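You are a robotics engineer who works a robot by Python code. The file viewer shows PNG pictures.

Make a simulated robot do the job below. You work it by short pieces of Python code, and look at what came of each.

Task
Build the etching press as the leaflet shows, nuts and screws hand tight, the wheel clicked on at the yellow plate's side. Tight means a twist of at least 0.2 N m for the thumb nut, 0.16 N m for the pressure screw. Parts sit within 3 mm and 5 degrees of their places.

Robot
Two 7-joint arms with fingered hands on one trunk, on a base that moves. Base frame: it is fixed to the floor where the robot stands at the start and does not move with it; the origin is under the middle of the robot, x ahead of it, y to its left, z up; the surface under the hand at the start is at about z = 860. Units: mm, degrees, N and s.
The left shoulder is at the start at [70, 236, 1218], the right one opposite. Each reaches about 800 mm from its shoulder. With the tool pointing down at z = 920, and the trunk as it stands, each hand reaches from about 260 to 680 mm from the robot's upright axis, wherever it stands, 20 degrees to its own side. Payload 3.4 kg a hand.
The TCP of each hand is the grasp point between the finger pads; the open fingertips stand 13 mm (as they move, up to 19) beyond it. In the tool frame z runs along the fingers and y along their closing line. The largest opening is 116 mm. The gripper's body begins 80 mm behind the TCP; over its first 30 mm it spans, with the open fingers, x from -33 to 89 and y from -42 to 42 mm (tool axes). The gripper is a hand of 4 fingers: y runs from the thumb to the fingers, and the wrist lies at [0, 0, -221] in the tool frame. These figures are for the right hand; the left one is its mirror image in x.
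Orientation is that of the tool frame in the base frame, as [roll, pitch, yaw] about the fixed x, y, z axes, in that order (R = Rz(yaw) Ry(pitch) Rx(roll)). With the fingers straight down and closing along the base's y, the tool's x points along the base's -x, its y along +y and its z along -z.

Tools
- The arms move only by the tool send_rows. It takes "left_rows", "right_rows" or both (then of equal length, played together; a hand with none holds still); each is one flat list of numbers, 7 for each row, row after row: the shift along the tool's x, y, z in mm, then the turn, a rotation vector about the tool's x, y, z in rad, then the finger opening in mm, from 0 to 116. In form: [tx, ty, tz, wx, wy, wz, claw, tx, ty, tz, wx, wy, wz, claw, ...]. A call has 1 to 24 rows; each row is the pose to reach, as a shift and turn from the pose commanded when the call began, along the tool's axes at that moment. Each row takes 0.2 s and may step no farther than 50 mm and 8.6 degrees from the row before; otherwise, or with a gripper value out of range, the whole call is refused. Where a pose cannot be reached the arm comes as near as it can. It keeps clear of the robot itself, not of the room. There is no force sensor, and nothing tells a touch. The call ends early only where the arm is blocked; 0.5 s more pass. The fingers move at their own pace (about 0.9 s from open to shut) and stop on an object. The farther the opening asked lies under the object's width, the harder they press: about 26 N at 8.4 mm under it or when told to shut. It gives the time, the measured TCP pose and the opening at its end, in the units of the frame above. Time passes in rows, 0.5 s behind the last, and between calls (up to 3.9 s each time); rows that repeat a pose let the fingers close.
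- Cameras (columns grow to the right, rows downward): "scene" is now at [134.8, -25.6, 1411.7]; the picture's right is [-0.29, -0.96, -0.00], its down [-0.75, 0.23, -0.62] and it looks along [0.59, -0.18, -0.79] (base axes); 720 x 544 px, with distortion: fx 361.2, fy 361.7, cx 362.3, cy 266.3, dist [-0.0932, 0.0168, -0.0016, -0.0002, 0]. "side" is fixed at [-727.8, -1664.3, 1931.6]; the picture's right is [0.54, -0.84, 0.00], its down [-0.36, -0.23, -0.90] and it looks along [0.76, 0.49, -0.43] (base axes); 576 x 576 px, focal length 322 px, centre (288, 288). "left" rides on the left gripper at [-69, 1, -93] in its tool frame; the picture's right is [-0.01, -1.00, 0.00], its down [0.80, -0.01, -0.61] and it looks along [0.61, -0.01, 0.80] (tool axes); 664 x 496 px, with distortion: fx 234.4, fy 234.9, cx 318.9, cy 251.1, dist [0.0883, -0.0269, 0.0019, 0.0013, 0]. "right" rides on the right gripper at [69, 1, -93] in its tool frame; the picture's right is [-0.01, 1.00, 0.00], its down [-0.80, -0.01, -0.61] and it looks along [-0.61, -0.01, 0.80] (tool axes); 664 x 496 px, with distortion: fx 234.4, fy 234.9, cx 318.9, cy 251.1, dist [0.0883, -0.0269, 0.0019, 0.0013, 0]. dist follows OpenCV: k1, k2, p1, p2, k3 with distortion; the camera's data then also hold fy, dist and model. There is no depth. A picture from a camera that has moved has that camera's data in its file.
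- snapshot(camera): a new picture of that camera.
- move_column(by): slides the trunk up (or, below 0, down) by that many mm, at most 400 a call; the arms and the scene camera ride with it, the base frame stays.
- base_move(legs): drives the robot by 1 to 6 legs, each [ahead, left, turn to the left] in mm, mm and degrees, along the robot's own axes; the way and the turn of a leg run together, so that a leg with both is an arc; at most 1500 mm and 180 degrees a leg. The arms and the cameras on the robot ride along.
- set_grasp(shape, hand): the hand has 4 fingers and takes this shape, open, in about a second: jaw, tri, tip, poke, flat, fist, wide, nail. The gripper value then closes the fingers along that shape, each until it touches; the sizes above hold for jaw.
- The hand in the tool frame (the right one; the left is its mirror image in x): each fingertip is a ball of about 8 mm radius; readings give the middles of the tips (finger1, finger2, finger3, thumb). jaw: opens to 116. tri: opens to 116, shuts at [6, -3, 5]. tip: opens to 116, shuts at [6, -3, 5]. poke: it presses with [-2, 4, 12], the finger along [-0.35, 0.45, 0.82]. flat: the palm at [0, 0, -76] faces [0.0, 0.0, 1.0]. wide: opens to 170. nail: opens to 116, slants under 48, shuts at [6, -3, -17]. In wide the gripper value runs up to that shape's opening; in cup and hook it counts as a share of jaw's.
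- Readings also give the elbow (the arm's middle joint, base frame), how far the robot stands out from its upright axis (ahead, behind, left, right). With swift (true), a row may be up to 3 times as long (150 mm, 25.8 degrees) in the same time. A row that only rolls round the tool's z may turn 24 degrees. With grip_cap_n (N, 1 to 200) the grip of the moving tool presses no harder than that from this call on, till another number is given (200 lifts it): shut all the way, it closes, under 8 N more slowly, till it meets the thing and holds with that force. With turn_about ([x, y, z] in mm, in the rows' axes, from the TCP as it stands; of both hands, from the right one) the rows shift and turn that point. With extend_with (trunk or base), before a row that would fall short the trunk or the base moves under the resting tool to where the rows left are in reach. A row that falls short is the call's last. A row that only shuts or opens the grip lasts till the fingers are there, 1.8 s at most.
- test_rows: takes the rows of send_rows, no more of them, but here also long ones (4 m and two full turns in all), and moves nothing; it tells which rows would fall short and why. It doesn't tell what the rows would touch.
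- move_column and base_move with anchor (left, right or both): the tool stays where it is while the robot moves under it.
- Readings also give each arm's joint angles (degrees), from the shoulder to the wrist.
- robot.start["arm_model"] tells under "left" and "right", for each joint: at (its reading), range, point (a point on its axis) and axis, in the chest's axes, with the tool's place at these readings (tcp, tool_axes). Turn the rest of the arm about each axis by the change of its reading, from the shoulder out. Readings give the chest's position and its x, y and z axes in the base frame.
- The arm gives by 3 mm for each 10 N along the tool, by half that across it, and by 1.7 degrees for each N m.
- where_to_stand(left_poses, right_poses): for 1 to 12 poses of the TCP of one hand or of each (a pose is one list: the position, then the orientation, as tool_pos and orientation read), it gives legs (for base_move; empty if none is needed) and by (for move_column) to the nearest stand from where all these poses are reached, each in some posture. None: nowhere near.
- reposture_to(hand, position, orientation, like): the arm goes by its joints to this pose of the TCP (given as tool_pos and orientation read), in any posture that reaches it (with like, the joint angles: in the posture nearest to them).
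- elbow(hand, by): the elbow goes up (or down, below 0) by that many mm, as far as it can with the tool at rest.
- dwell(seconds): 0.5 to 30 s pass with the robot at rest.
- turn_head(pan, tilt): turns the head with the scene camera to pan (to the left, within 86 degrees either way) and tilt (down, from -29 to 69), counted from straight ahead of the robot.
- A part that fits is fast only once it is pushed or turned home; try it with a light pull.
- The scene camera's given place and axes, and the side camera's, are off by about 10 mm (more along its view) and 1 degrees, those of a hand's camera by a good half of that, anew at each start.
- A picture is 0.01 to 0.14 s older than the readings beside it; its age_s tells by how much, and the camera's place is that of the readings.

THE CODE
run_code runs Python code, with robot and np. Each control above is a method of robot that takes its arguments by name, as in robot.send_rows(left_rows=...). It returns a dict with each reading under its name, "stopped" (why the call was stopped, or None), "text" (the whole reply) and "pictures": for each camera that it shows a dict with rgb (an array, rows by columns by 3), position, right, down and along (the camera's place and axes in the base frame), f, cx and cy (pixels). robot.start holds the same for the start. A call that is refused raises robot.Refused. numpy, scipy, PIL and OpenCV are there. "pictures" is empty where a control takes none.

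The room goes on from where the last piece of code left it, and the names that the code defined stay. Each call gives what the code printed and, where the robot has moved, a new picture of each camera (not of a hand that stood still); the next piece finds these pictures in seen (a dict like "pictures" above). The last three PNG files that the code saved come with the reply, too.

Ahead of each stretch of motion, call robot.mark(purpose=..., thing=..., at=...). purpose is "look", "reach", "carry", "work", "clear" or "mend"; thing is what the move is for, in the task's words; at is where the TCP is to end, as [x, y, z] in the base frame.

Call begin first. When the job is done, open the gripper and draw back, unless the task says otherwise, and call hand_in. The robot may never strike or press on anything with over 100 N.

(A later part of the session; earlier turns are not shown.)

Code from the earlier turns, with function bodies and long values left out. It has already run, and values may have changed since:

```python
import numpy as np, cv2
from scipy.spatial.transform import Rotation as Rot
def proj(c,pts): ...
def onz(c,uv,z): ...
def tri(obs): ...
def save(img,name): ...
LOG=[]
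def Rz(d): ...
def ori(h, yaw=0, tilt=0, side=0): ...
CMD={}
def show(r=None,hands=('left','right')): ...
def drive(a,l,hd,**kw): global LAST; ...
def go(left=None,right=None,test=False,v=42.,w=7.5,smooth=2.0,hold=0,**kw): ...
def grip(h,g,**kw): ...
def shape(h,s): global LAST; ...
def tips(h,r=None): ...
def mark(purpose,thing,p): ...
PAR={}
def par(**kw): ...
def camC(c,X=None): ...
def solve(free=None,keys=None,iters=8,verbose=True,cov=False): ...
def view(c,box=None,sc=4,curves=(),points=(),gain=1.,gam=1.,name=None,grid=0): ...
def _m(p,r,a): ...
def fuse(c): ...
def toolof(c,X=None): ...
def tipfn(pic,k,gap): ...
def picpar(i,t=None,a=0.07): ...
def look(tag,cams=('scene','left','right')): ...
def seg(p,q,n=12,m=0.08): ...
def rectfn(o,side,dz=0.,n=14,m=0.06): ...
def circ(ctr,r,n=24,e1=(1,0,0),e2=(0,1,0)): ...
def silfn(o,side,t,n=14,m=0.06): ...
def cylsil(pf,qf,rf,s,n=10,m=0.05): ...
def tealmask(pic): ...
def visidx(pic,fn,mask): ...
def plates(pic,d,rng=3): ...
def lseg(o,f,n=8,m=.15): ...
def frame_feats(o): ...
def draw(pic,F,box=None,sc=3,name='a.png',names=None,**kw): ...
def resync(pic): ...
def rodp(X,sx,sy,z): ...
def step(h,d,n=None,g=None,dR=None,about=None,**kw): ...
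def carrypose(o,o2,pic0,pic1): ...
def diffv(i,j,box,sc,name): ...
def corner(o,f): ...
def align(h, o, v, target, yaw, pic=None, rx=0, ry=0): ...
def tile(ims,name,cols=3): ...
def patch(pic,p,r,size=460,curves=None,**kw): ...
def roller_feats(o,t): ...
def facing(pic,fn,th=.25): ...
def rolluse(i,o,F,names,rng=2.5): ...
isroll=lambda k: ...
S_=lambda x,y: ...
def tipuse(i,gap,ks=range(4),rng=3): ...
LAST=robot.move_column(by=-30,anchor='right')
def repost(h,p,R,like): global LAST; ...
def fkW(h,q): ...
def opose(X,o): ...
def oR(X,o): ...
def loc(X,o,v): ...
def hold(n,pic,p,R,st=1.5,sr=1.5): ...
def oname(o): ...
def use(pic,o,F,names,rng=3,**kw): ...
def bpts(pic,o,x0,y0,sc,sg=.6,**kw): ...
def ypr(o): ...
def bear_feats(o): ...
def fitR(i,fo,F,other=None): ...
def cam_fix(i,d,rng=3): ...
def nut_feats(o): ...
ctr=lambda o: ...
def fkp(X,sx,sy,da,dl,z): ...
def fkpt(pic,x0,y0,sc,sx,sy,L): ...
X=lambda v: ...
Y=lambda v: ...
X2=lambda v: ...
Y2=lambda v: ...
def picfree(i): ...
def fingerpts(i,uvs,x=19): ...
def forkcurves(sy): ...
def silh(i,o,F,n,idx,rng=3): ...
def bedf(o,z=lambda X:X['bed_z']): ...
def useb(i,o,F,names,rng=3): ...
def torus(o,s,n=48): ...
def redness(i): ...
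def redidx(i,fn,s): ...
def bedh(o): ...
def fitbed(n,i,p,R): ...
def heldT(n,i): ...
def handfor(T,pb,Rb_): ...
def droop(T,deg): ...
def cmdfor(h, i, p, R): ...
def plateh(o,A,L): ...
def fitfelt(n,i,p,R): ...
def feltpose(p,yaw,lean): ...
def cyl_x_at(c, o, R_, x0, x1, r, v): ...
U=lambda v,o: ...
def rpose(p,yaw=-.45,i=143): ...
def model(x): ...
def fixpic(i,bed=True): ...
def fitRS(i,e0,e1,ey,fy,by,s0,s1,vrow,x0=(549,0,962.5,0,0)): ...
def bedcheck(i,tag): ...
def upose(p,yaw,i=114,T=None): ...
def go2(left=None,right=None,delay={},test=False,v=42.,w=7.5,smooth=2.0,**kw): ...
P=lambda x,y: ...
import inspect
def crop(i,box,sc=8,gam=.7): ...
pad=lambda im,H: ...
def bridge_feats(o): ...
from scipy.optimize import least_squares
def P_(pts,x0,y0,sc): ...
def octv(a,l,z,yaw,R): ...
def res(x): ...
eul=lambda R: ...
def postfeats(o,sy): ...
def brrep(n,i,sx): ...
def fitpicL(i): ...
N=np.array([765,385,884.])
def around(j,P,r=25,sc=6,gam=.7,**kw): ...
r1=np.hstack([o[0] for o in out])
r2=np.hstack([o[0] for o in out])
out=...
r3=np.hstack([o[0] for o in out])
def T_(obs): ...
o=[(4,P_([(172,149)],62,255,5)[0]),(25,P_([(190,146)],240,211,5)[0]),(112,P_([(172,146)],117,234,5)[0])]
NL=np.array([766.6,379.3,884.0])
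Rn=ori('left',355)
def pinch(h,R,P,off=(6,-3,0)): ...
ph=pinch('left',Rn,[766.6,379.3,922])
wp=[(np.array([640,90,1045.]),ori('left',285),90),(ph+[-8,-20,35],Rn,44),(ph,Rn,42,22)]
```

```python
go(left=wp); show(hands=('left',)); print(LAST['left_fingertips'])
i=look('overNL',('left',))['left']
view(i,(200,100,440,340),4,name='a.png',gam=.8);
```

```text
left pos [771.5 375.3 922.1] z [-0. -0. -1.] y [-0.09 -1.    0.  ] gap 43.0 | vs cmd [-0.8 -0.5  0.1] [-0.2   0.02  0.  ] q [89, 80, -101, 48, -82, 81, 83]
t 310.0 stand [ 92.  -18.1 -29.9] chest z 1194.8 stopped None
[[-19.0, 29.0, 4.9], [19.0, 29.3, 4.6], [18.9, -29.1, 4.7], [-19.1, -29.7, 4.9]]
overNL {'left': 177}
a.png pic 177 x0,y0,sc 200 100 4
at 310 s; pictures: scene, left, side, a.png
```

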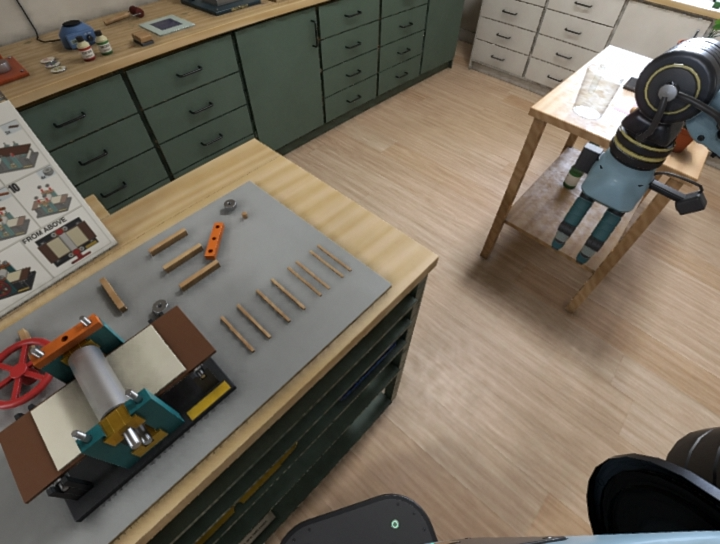

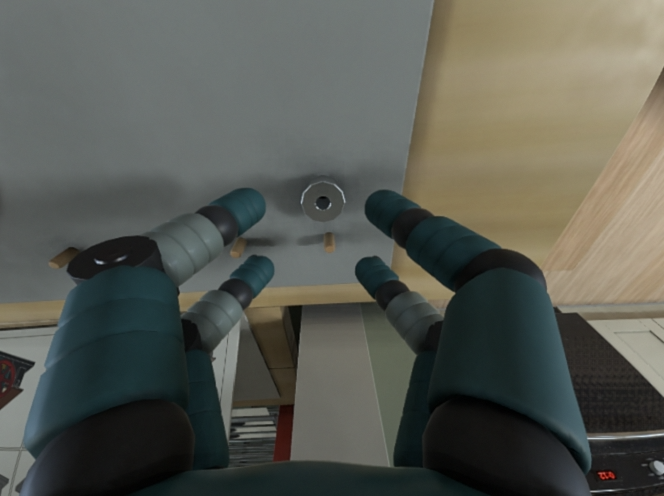

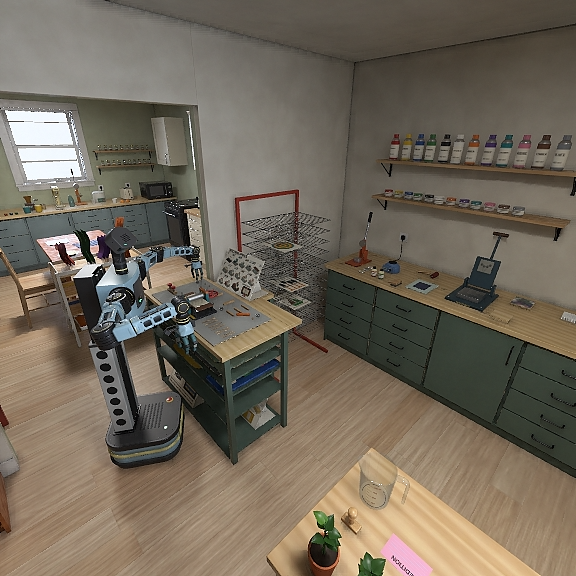

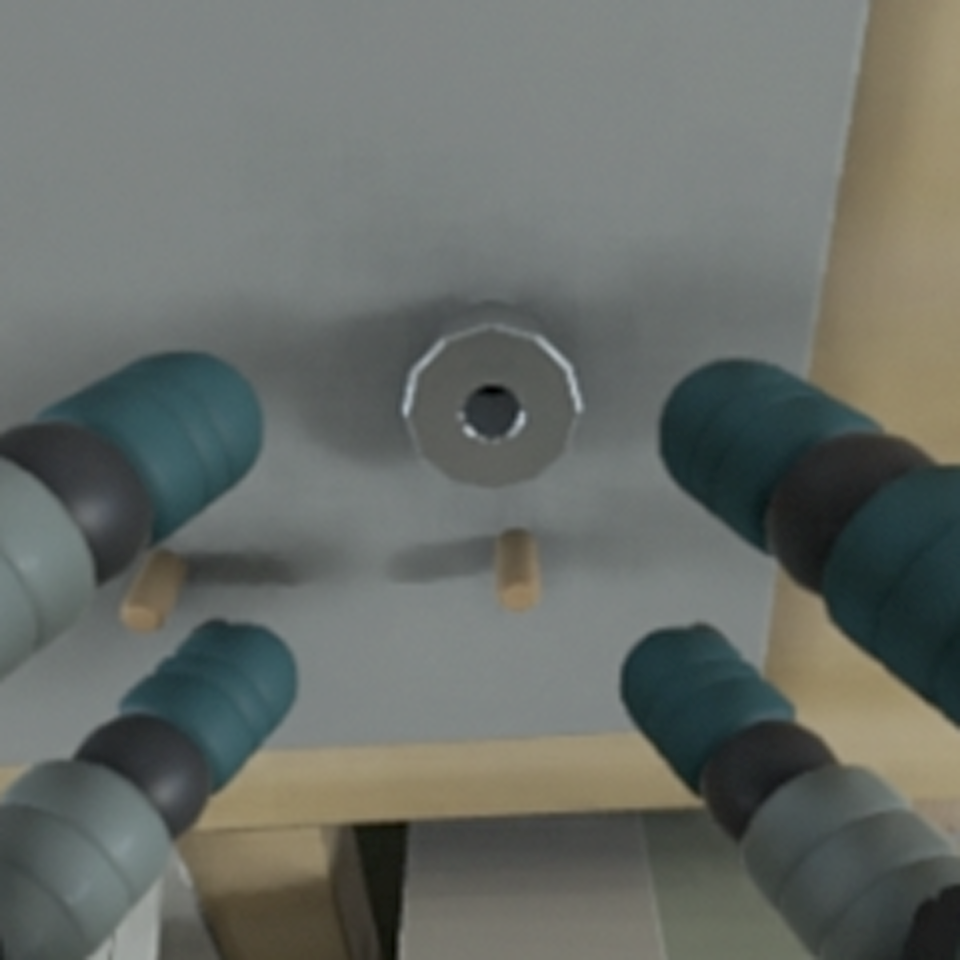

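```python
view(177,(295,168,350,262),10,name='a.png',gam=.7);
```

```text
a.png pic 177 x0,y0,sc 295 168 10
at 310 s; pictures: a.png
```

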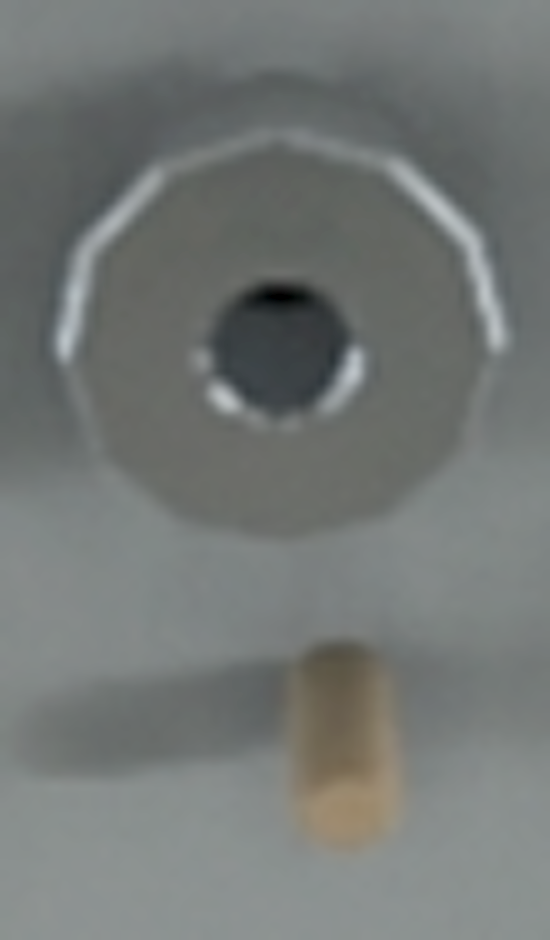

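```python
def poly(a,l,z,yaw,R,n=12,Rm=None):
    t=np.radians(yaw+360/n*np.arange(n)); v=np.c_[R*np.cos(t),R*np.sin(t),0*t]
    return np.array([a,l,z])+(v if Rm is None else v@Rm.T)
def fitpoly(i,uv,c0,z=None,R=None,n=12):
    c=camC(LOG[i])
    def unpack(x): return x[0],x[1],(x[3] if z is None else z),x[2],(x[4] if R is None else R)
    def res(x):
        V=proj(c,poly(*unpack(x),n=n)); return np.concatenate([V[np.argmin(np.linalg.norm(V-q,axis=1))]-q for q in uv]+[[(x[3]-c0[2])*1e-3,(x[4]-13)*1e-3]])
    b=min((least_squares(res,[c0[0],c0[1],y,c0[2],12.9 if n==12 else 16.8],loss='soft_l1') for y in np.arange(3)*120/n),key=lambda s:s.cost)
    u=np.array(unpack(b.x)); u[3]%=360/n; print('poly',u.round(2),'rms',np.sqrt(np.mean(b.fun[:-2]**2)).round(2)); return u
uv=P_([(62,360),(80,250),(160,168),(280,132),(397,162),(480,242),(503,350),(475,448),(392,513),(285,538),(178,517),(97,455)],295,168,10)
u=fitpoly(177,uv,NL,z=884.)
c=camC(LOG[177])
print('low edge', onz(c,P_([(278,72)],295,168,10)[0],869.8)[0], np.linalg.norm(onz(c,P_([(278,72)],295,168,10)[0],869.8)[0][:2]-u[:2]))
for zz in (884,888,892): print('peg top',onz(c,P_([(348,808)],295,168,10)[0],zz)[0])
print('peg foot',onz(c,P_([(340,640)],295,168,10)[0],869.8)[0], 'width',np.linalg.norm(onz(c,P_([(295,808)],295,168,10)[0],886)[0]-onz(c,P_([(402,808)],295,168,10)[0],886)[0]))
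print('bore',np.linalg.norm(onz(c,P_([(212,348)],295,168,10)[0],883.5)[0]-onz(c,P_([(350,345)],295,168,10)[0],883.5)[0]))
```

```text
poly [767.83 379.66 884.    27.12  13.  ] rms 0.28
low edge [756.49 380.3  869.8 ] 11.356380736898886
peg top [801.5  381.93 884.  ]
peg top [798.53 381.94 888.  ]
peg top [795.55 381.95 892.  ]
peg foot [797.15 382.05 869.8 ] width 7.118570100871189
bore 8.141844414134821
at 310 s; pictures: none, as the robot has not moved
```

```python
Rn=ori('left',370.5)
pt=pinch('left',Rn,[768.1,379.7,883.0],(19,0,0))
pc,Rc=cmdfor('left',177,pt,Rn); print(pt,pc)
wp=[(pc+[0,0,20],Rc,37,20),(pc,Rc,36,10)]
go(left=wp,test=True)
r=go(left=wp,smooth=1.2); show(hands=('left',))
i=look('atNL',('left',))['left']
view(i,(230,130,410,310),4,name='a.png',gam=.8); print(tips('left'))
```

```text
[786.78 383.16 883.  ] [787.32 383.91 882.68]
every row is in reach
left fingertips at the last pose, as now bent (base frame): [[836.0, 153.0, 877.0], [873.0, 151.0, 877.0], [877.0, 209.0, 877.0], [839.0, 212.0, 878.0]]
left pos [786.3 383.6 882.8] z [-0. -0. -1.] y [ 0.18 -0.98  0.  ] gap 37.3 | vs cmd [-1.1 -0.3  0.1] [-0.2   0.05 -0.02] q [79, 70, -101, 30, -73, 76, 89]
t 311.5 stand [ 92.  -18.1 -29.9] chest z 1194.8 stopped None
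atNL {'left': 178}
a.png pic 178 x0,y0,sc 230 130 4
[[772.4  354.6  878.83]
 [810.11 361.28 877.97]
 [800.38 412.16 878.67]
 [762.4  405.83 878.63]]
at 311 s; pictures: scene, left, side, a.png
```

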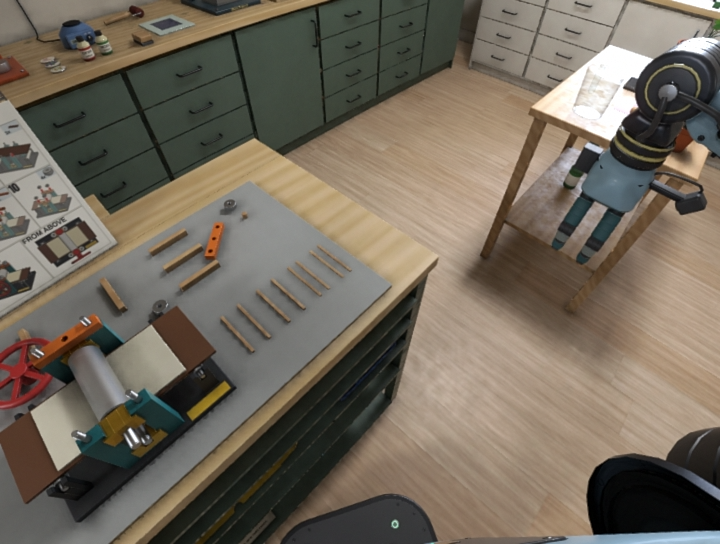

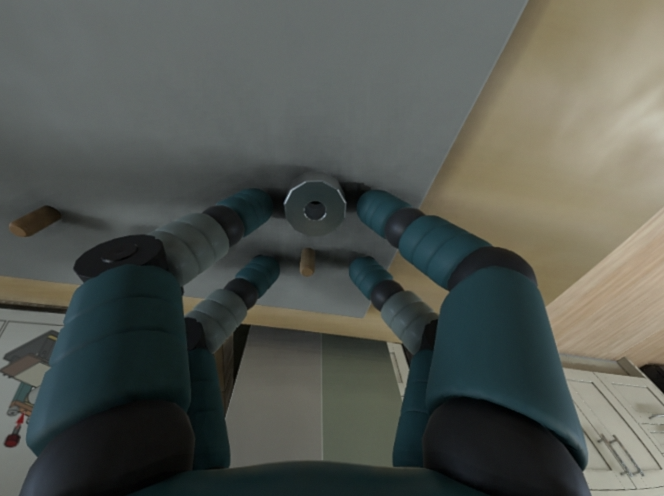

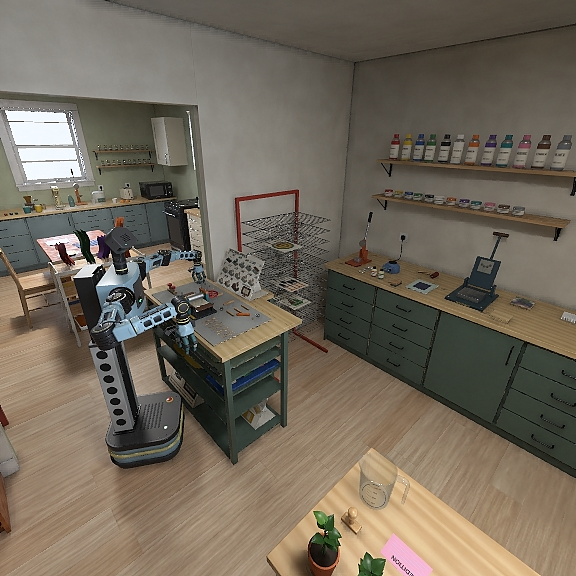

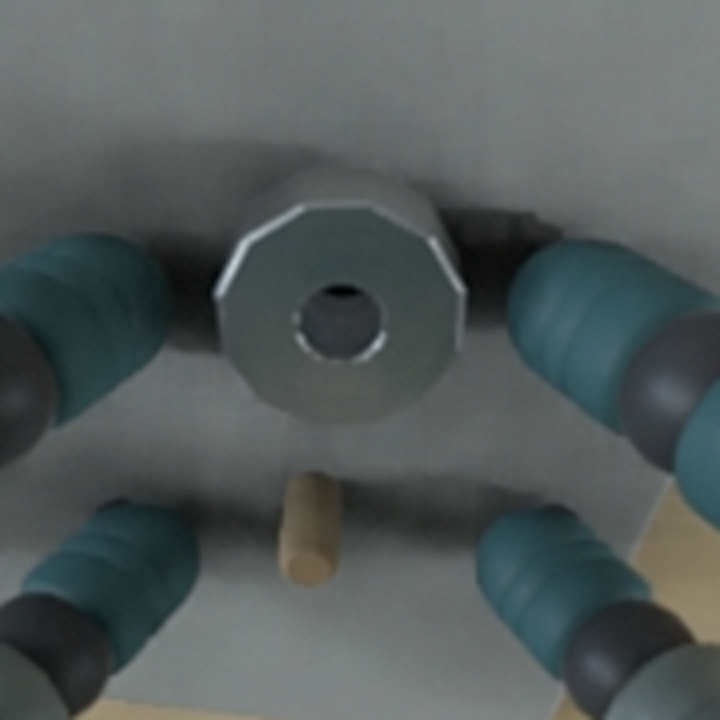

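```python
uv=P_([(216,296),(242,240),(302,204),(372,204),(434,238),(466,293),(462,352),(427,398),(370,421),(308,421),(255,397),(222,353)],230,130,4)
u=fitpoly(178,uv,NL,R=13.0)
p,R=toolof(LOG[178]); print('in tool',R.T@(u[:3]-p))
c=camC(LOG[178]); print(proj(c,tips('left')))
view(178,(230,130,410,310),4,name='a.png',gam=.8,points=list(proj(c,p+np.array(LAST['left_fingertips'])@R.T))+list(proj(c,[u[:3]-[0,0,5.5]])));
```

```text
poly [767.69 379.35 884.76  26.44  13.  ] rms 0.51
in tool [-19.78  -0.05  -1.25]
[[256.43 203.45]
 [266.93 268.83]
 [363.92 270.11]
 [377.09 203.47]]
a.png pic 178 x0,y0,sc 230 130 4
at 311 s; pictures: a.png
```

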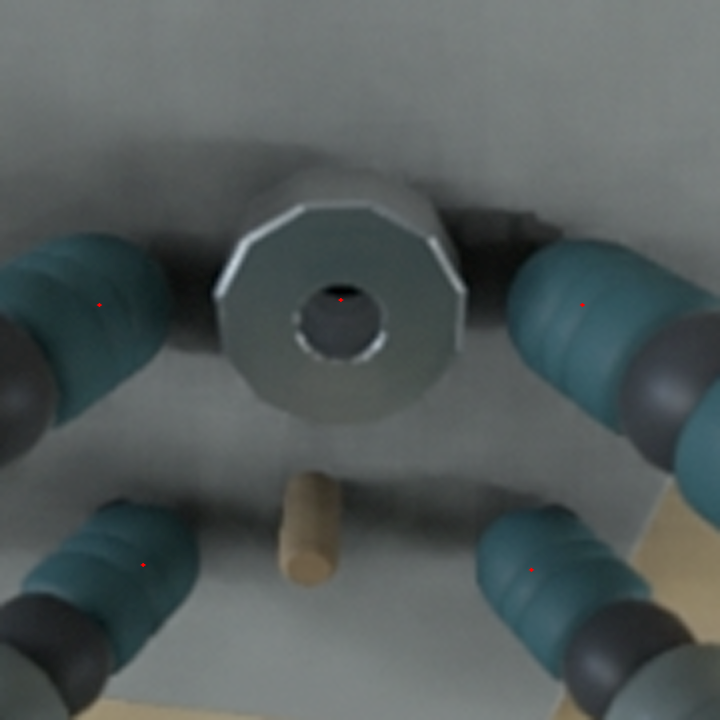

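```python
grip('left',16); show(hands=('left',)); print(LAST['left_fingertips'])
i=look('gripNL',('left',))['left']
view(i,(230,130,410,310),4,name='a.png',gam=.8);
```

```text
left pos [790.4 382.6 881.5] z [ 0. -0. -1.] y [ 0.18 -0.98  0.  ] gap 22.9 | vs cmd [ 3.1 -1.3 -1.2] [-0.28 -0.06 -0.02] q [79, 70, -101, 30, -73, 76, 89]
t 312.7 stand [ 92.2 -18.  -30. ] chest z 1195.7 stopped None
[[-20.2, 16.5, 3.2], [18.9, 5.4, -0.4], [19.1, -1.3, -2.7], [-19.2, -17.4, 2.1]]
gripNL {'left': 179}
a.png pic 179 x0,y0,sc 230 130 4
at 313 s; pictures: scene, left, side, a.png
```

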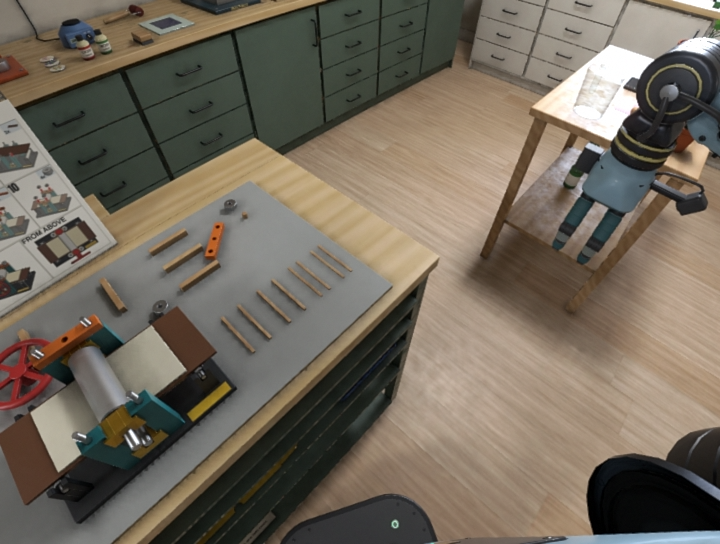

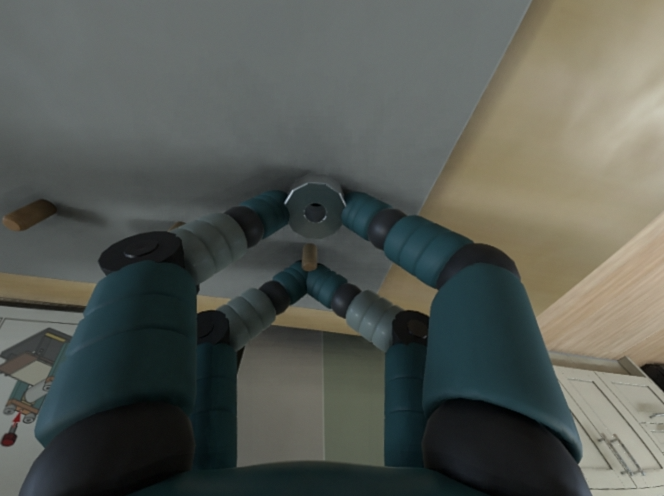

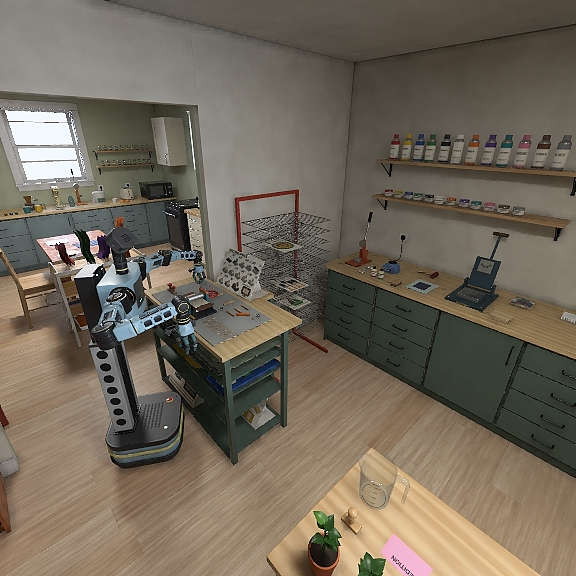

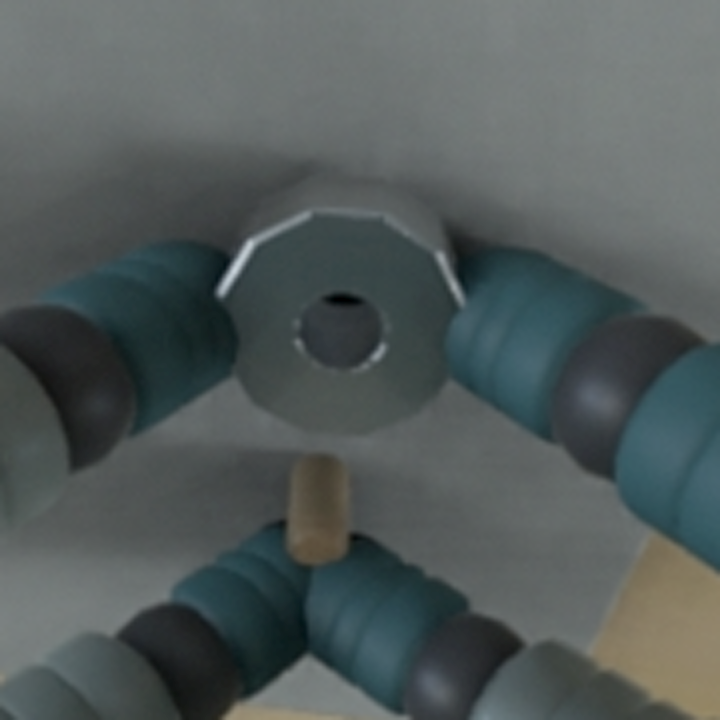

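```python
p,R,g=CMD['left']
pw=np.array([625.,270,1030])
mark('carry','thumb nut',pw)
wp=[(p+[4,0.5,1],R,16,4),(p+[4,0.5,30],R,16,12),(pw,ori('left',380),16)]
go(left=wp,smooth=1.5); show(hands=('left',)); print(LAST['left_fingertips'])
I=look('liftNL',('left','scene'))
view(I['left'],(230,130,410,310),4,name='a.png',gam=.8)
view(I['scene'],(130,180,290,330),6,name='b.png',gam=.8);
```

```text
left pos [ 623.9  269.  1030. ] z [-0. -0. -1.] y [ 0.34 -0.94 -0.  ] gap 21.7 | vs cmd [-1.1 -1.  -0. ] [-0.03  0.09 -0.  ] q [100, 108, -87, 111, -88, 102, 143]
t 315.5 stand [ 92.  -18.1 -29.9] chest z 1193.4 stopped None
[[-18.3, 17.1, 2.5], [18.9, 5.4, -0.4], [19.4, -1.6, -1.8], [-18.2, -17.6, 2.8]]
liftNL {'left': 180, 'scene': 181}
a.png pic 180 x0,y0,sc 230 130 4
b.png pic 181 x0,y0,sc 130 180 6
at 316 s; pictures: scene, left, side, a.png, b.png
```

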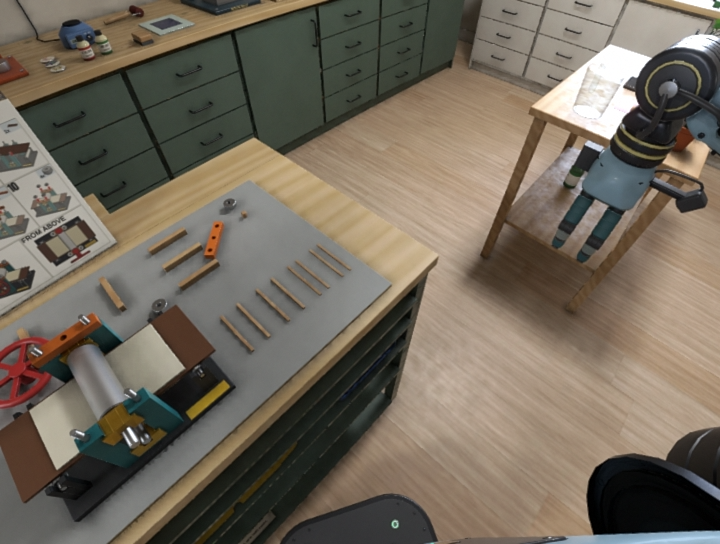

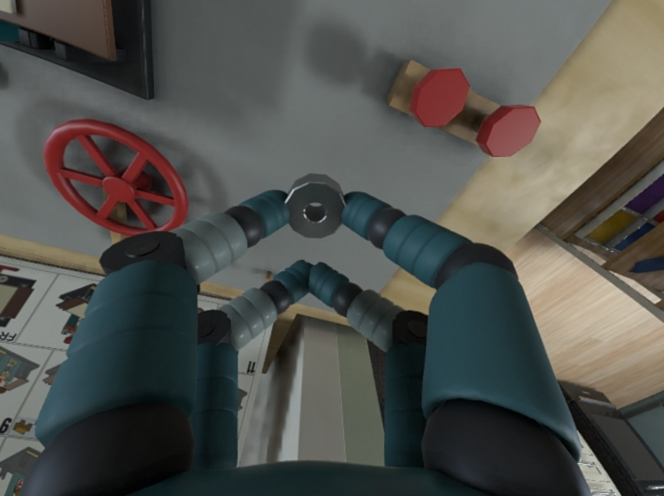

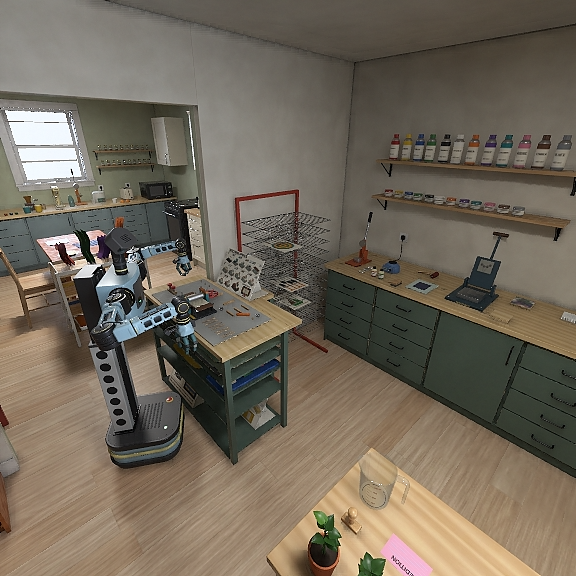

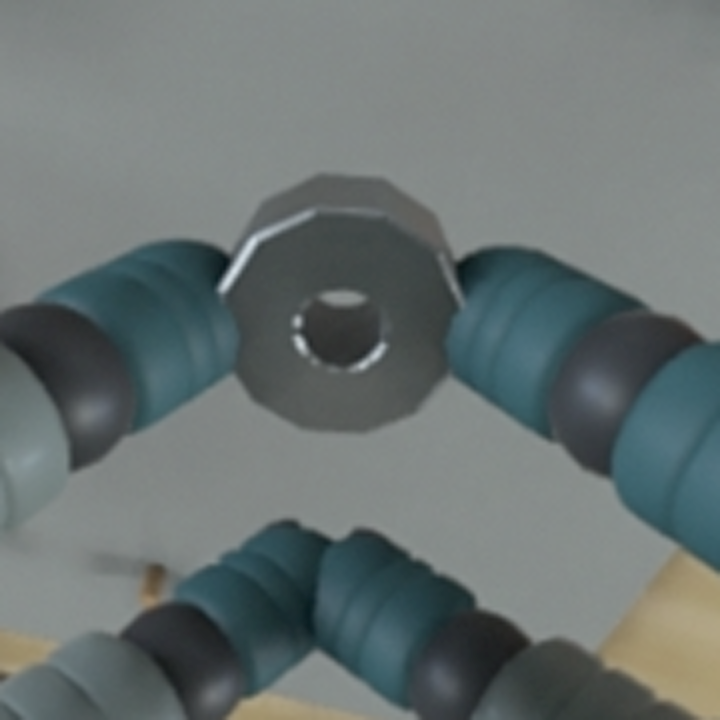

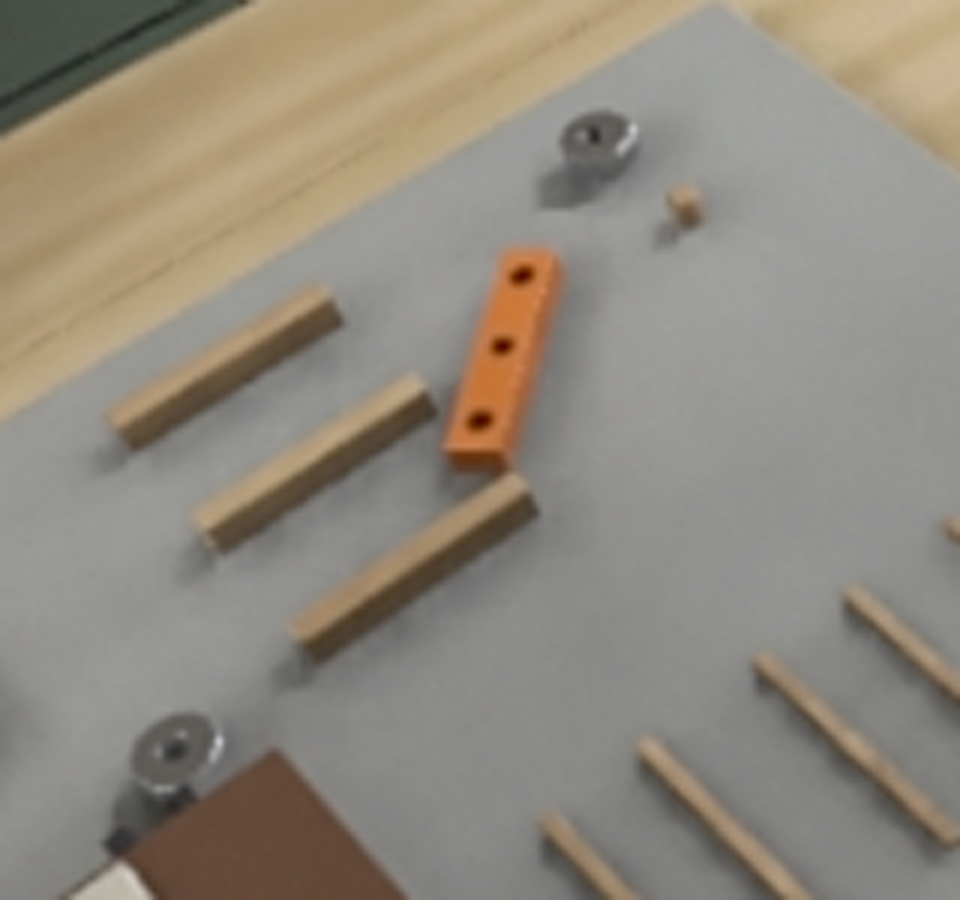

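```python
c=camC(LOG[181])
f=lambda pts,z:[onz(c,uv,z)[0][:2].round(1).tolist() for uv in P_(pts,130,180,6)]
print('holes',f([(480,420),(502,346),(522,275)],882.3))
print('batten mid top right end',f([(414,373),(428,388)],882.3),'foot',f([(438,410)],869.8),'left end',f([(193,516),(208,531)],882.3))
print('batten near top right end',f([(515,470),(529,486)],882.3),'foot',f([(539,510)],869.8),'left end',f([(289,628),(303,642)],882.3))
print('N4',f([(594,135)],884),'peg',f([(682,196)],881),f([(692,218)],869.8),'nutB',f([(175,749)],884))
```

```text
holes [[713.7, -244.3], [735.8, -266.9], [758.7, -289.5]]
batten mid top right end [[747.1, -240.5], [738.0, -240.1]] foot [[740.0, -240.3]] left end [[746.8, -160.4], [737.9, -160.8]]
batten near top right end [[687.8, -240.5], [679.1, -239.9]] foot [[679.9, -239.8]] left end [[686.2, -159.7], [678.6, -160.0]]
N4 [[797.3, -345.2]] peg [[751.4, -349.5]] [[751.4, -350.5]] nutB [[671.2, -114.4]]
at 316 s; pictures: none, as the robot has not moved
```

```python
mark('reach','bridge',[748.6,-279.7,883.4])
r=drive(122,-30,6,anchor='left'); show(); print(r['text'][:300]); print(LAST['left_fingertips'])
I=look('stand5')
```

```text
left pos [ 626.4  266.2 1027.8] z [ 0. -0. -1.] y [ 0.34 -0.94  0.  ] gap 21.6 | vs cmd [0. 0. 0.] [0. 0. 0.] q [98, 48, -91, 87, -85, 95, 143]
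right pos [ 537.2 -416.6 1038.6] z [ 0.  0. -1.] y [-0.58  0.81  0.  ] gap 51.5 | vs cmd [0. 0. 0.] [0. 0. 0.] q [99, 92, -86, 115, -85, 101, 83]
t 322.1 stand [125.  -36.4   5.3] chest z 1195.0 stopped None
time_s: 322.1
left_tool_pos: [672.2, 106.7, 1027.8]
left_orientation: [179.9, 0.0, 6.0]
left_finger_gap: 21.6
left_shape: tri
left_fingertips: [[-18.5, 15.8, 3.4], [18.9, 5.4, -0.4], [19.4, -1.6, -1.8], [-18.2, -18.0, 3.0]]
left_joint angles: [98.1, 48.1, -91.3, 86.7, -84.9, 94.8, 143.3]
left_elbow:
[[-18.5, 15.8, 3.4], [18.9, 5.4, -0.4], [19.4, -1.6, -1.8], [-18.2, -18.0, 3.0]]
stand5 {'scene': 182, 'left': 183, 'right': 184}
at 322 s; pictures: scene, right, side
```

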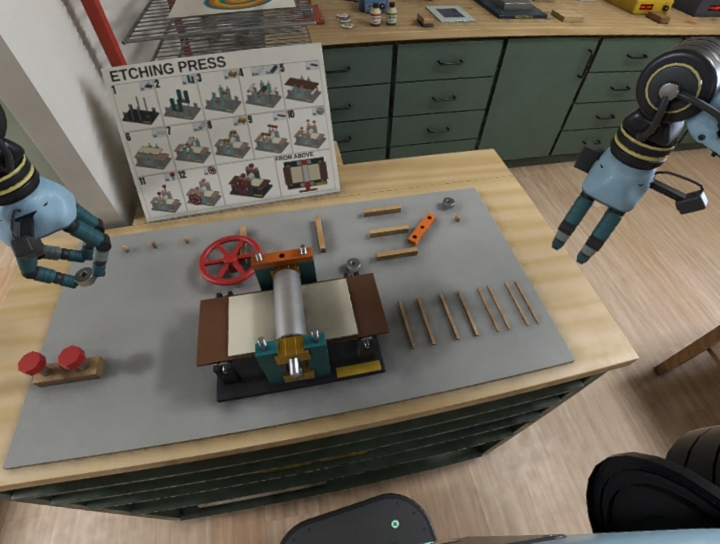

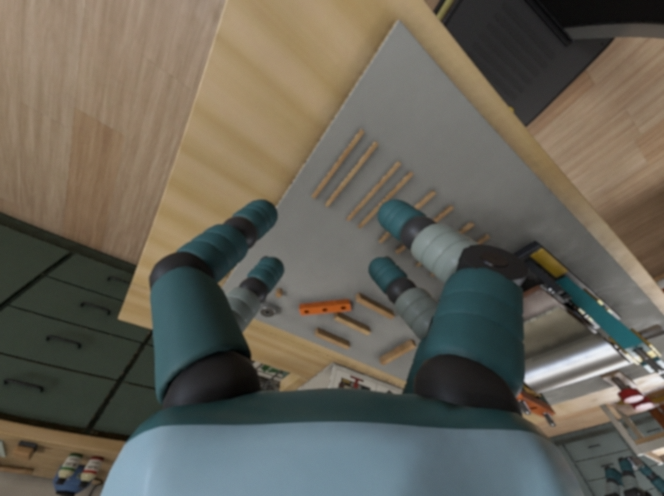

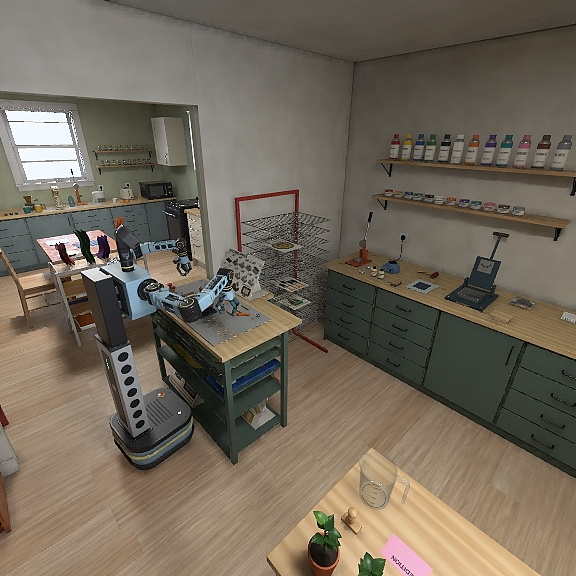

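```python
Rb=ori('right',-45.2); pb=np.array([748.6,-279.7,914.])
wp=[(np.array([738,-287,950.]),Rb,32),(pb,Rb,30,22)]
go(right=wp+[(pb-[0,0,31],Rb,28)],test=True)
```

```text
every row is in reach
right fingertips at the last pose, as now bent (base frame): [[677.0, -420.0, 879.0], [696.0, -452.0, 879.0], [639.0, -487.0, 879.0], [619.0, -454.0, 879.0]]
(h, p, R, stand, q0=None, z=1218)
at 322 s; pictures: scene, side
```

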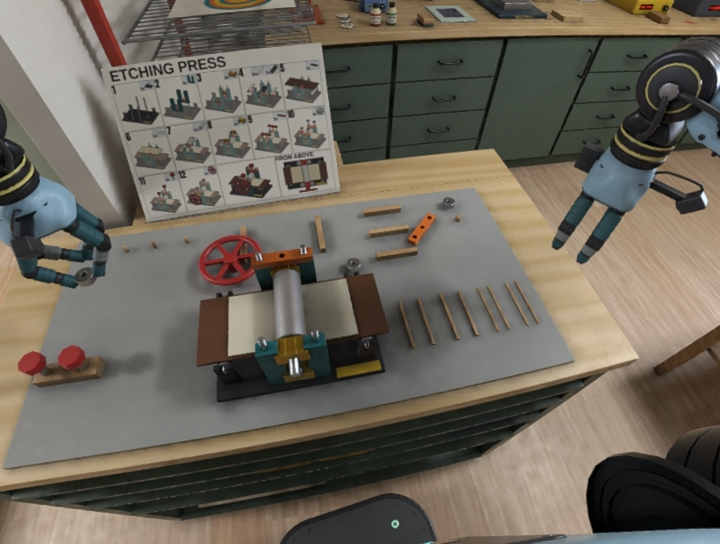

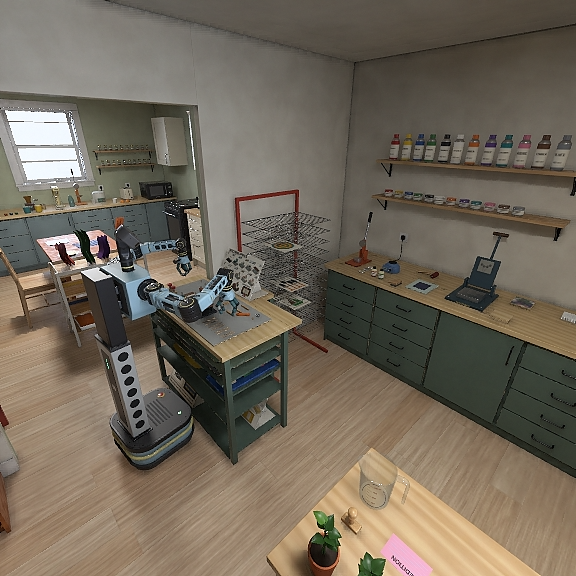

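```python
mark('reach','bridge',[748.6,-279.7,883.4])
go(right=wp); show(hands=('right',))
i=look('overBrR',('right',))['right']
par(BR_a=(735.9,4),BR_l=(-266.9,4),BR_z=(882.2,.7),BR_yaw=(44.8,3))
FBR=bridge_feats('BR')
draw(i,FBR,(220,60,420,310),4,'a.png',names='topp topm endP endM lowP holeP holeC holeM')
```

```text
right pos [ 746.7 -280.1  914.3] z [ 0. -0. -1.] y [ 0.71  0.71 -0.  ] gap 30.1 | vs cmd [-1.9 -0.4  0.3] [-0.14  0.    0.3 ] q [84, 38, -91, 58, -92, 84, 161]
t 326.6 stand [125.1 -36.4   5.3] chest z 1198.1 stopped None
overBrR {'right': 185}
a.png pic 185 x0,y0,sc 220 60 4
at 327 s; pictures: scene, right, side, a.png
```

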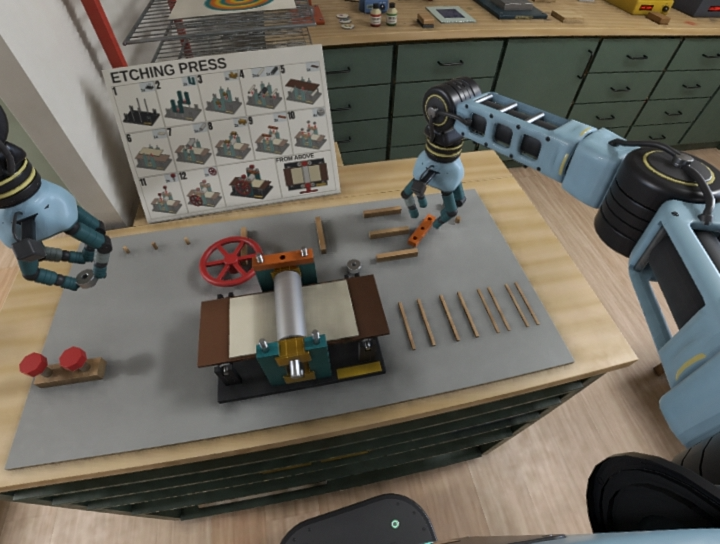

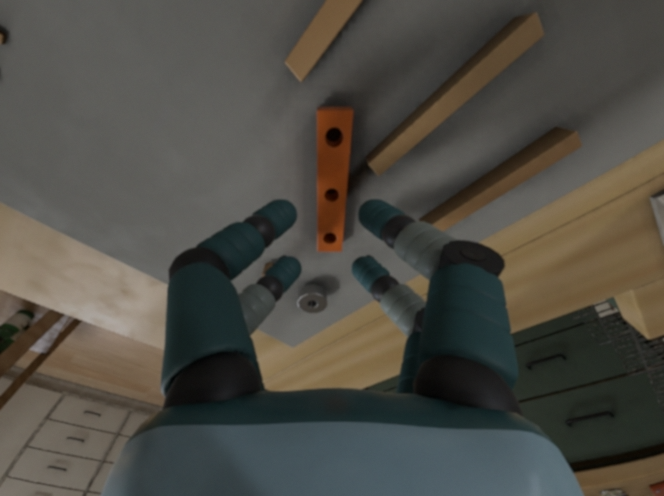

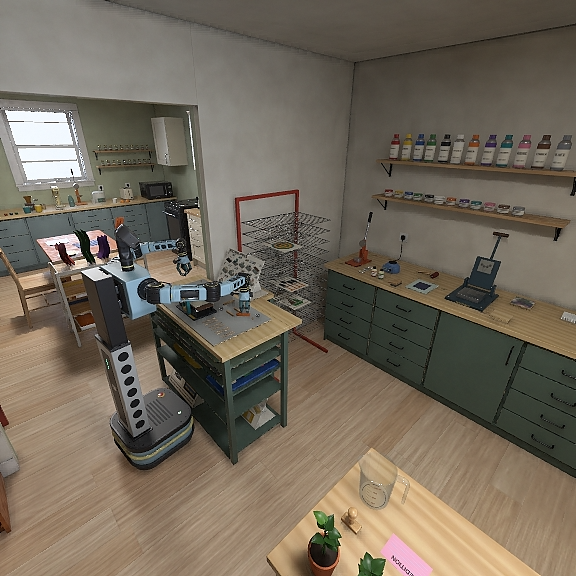

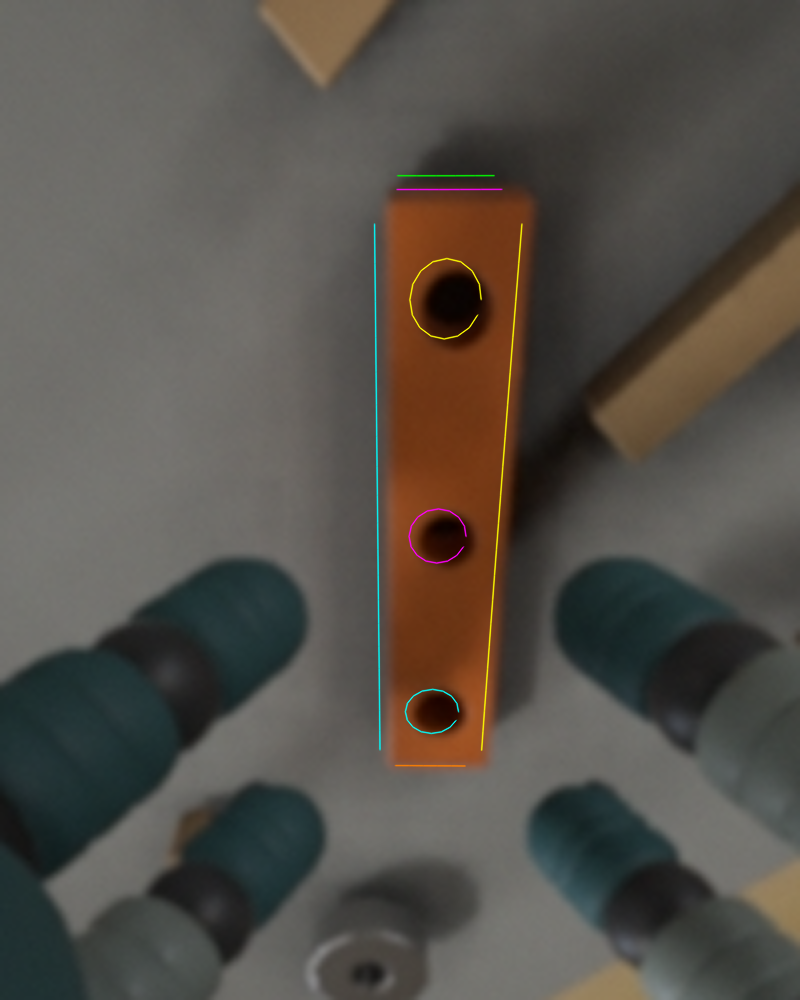

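```python
for rng in (4.5,2):
    use(185,'BR',FBR,'topp topm endP endM holeP holeC holeM',rng)
    solve(free=lambda k:k.startswith('BR_'))
print({k:round(float(PAR[k]),2) for k in PAR if k.startswith('BR_')})
c=camC(LOG[185]); cs=[onz(c,uv,882.3)[0] for uv in P_([(588,410),(637,462)],220,60,4)]
B=np.array([PAR['BR_a'],PAR['BR_l'],882.3]); RB=Rz(PAR['BR_yaw'])
print([ (RB.T@(q-B)).round(1) for q in cs], 'N4',onz(c,P_([(368,974)],220,60,4)[0],884)[0])
print(toolof(LOG[185])[0], Rot.from_matrix(toolof(LOG[185])[1]@CMD['right'][1].T).as_rotvec(degrees=True))
draw(185,FBR,(290,95,380,265),5,'a.png',names='topp topm endP endM lowP holeP holeC holeM',gam=.7)
```

```text
rms px 0.833 n 4
rms px 0.425 n 4
{'BR_a': 737.89, 'BR_l': -266.71, 'BR_z': 880.99, 'BR_yaw': 44.8}
[array([18.7, 19.6,  0. ]), array([26.6, 12.4,  0. ])] N4 [ 797.05 -345.48  884.  ]
[ 747.26 -280.76  913.79] [-0.14 -0.03  0.26]
a.png pic 185 x0,y0,sc 290 95 5
at 327 s; pictures: a.png
```

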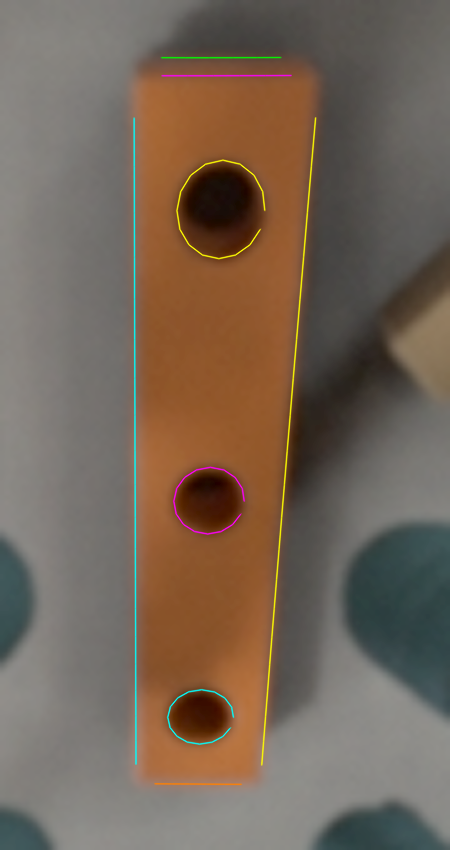

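```python
pt=B+RB@[0,-18.7,0]; pt[2]=882.4
pc,Rc=cmdfor('right',185,pt,ori('right',-45.2)); print(pt,pc)
go(right=[(pc+[0,0,16],Rc,27,18),(pc,Rc,27,10)],smooth=1.0); show(hands=('right',))
grip('right',7); show(hands=('right',)); print(tips('right'),LAST['right_fingertips'])
i=look('gripBrR',('right',))['right']
draw(i,FBR,(260,90,400,320),4,'a.png',names='topp topm endP endM lowP holeP holeC holeM',gam=.7)
```

```text
[ 751.07 -279.97  882.4 ] [ 752.41 -278.91  882.61]
right pos [ 751.5 -279.7  884. ] z [-0.  0. -1.] y [ 0.71  0.7  -0.  ] gap 26.9 | vs cmd [-0.9 -0.8  1.4] [-0.14  0.11  0.06] q [81, 35, -91, 54, -92, 80, 159]
t 328.2 stand [125.1 -36.4   5.3] chest z 1198.1 stopped None
right pos [ 751.6 -279.9  884.1] z [ 0.    0.01 -1.  ] y [0.71 0.7  0.01] gap 13.9 | vs cmd [-0.8 -1.   1.5] [ 0.21 -0.1   0.06] q [81, 36, -91, 54, -92, 80, 159]
t 329.6 stand [125.1 -36.4   5.3] chest z 1198.1 stopped None
[[ 749.33 -255.72  880.25]
 [ 774.66 -283.83  880.  ]
 [ 756.08 -301.73  879.87]
 [ 729.61 -275.03  879.9 ]] [[18.8, 15.3, 4.0], [-19.0, 13.6, 4.1], [-18.7, -12.2, 4.1], [18.9, -12.3, 4.2]]
gripBrR {'right': 186}
a.png pic 186 x0,y0,sc 260 90 4
at 330 s; pictures: scene, right, side, a.png
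```

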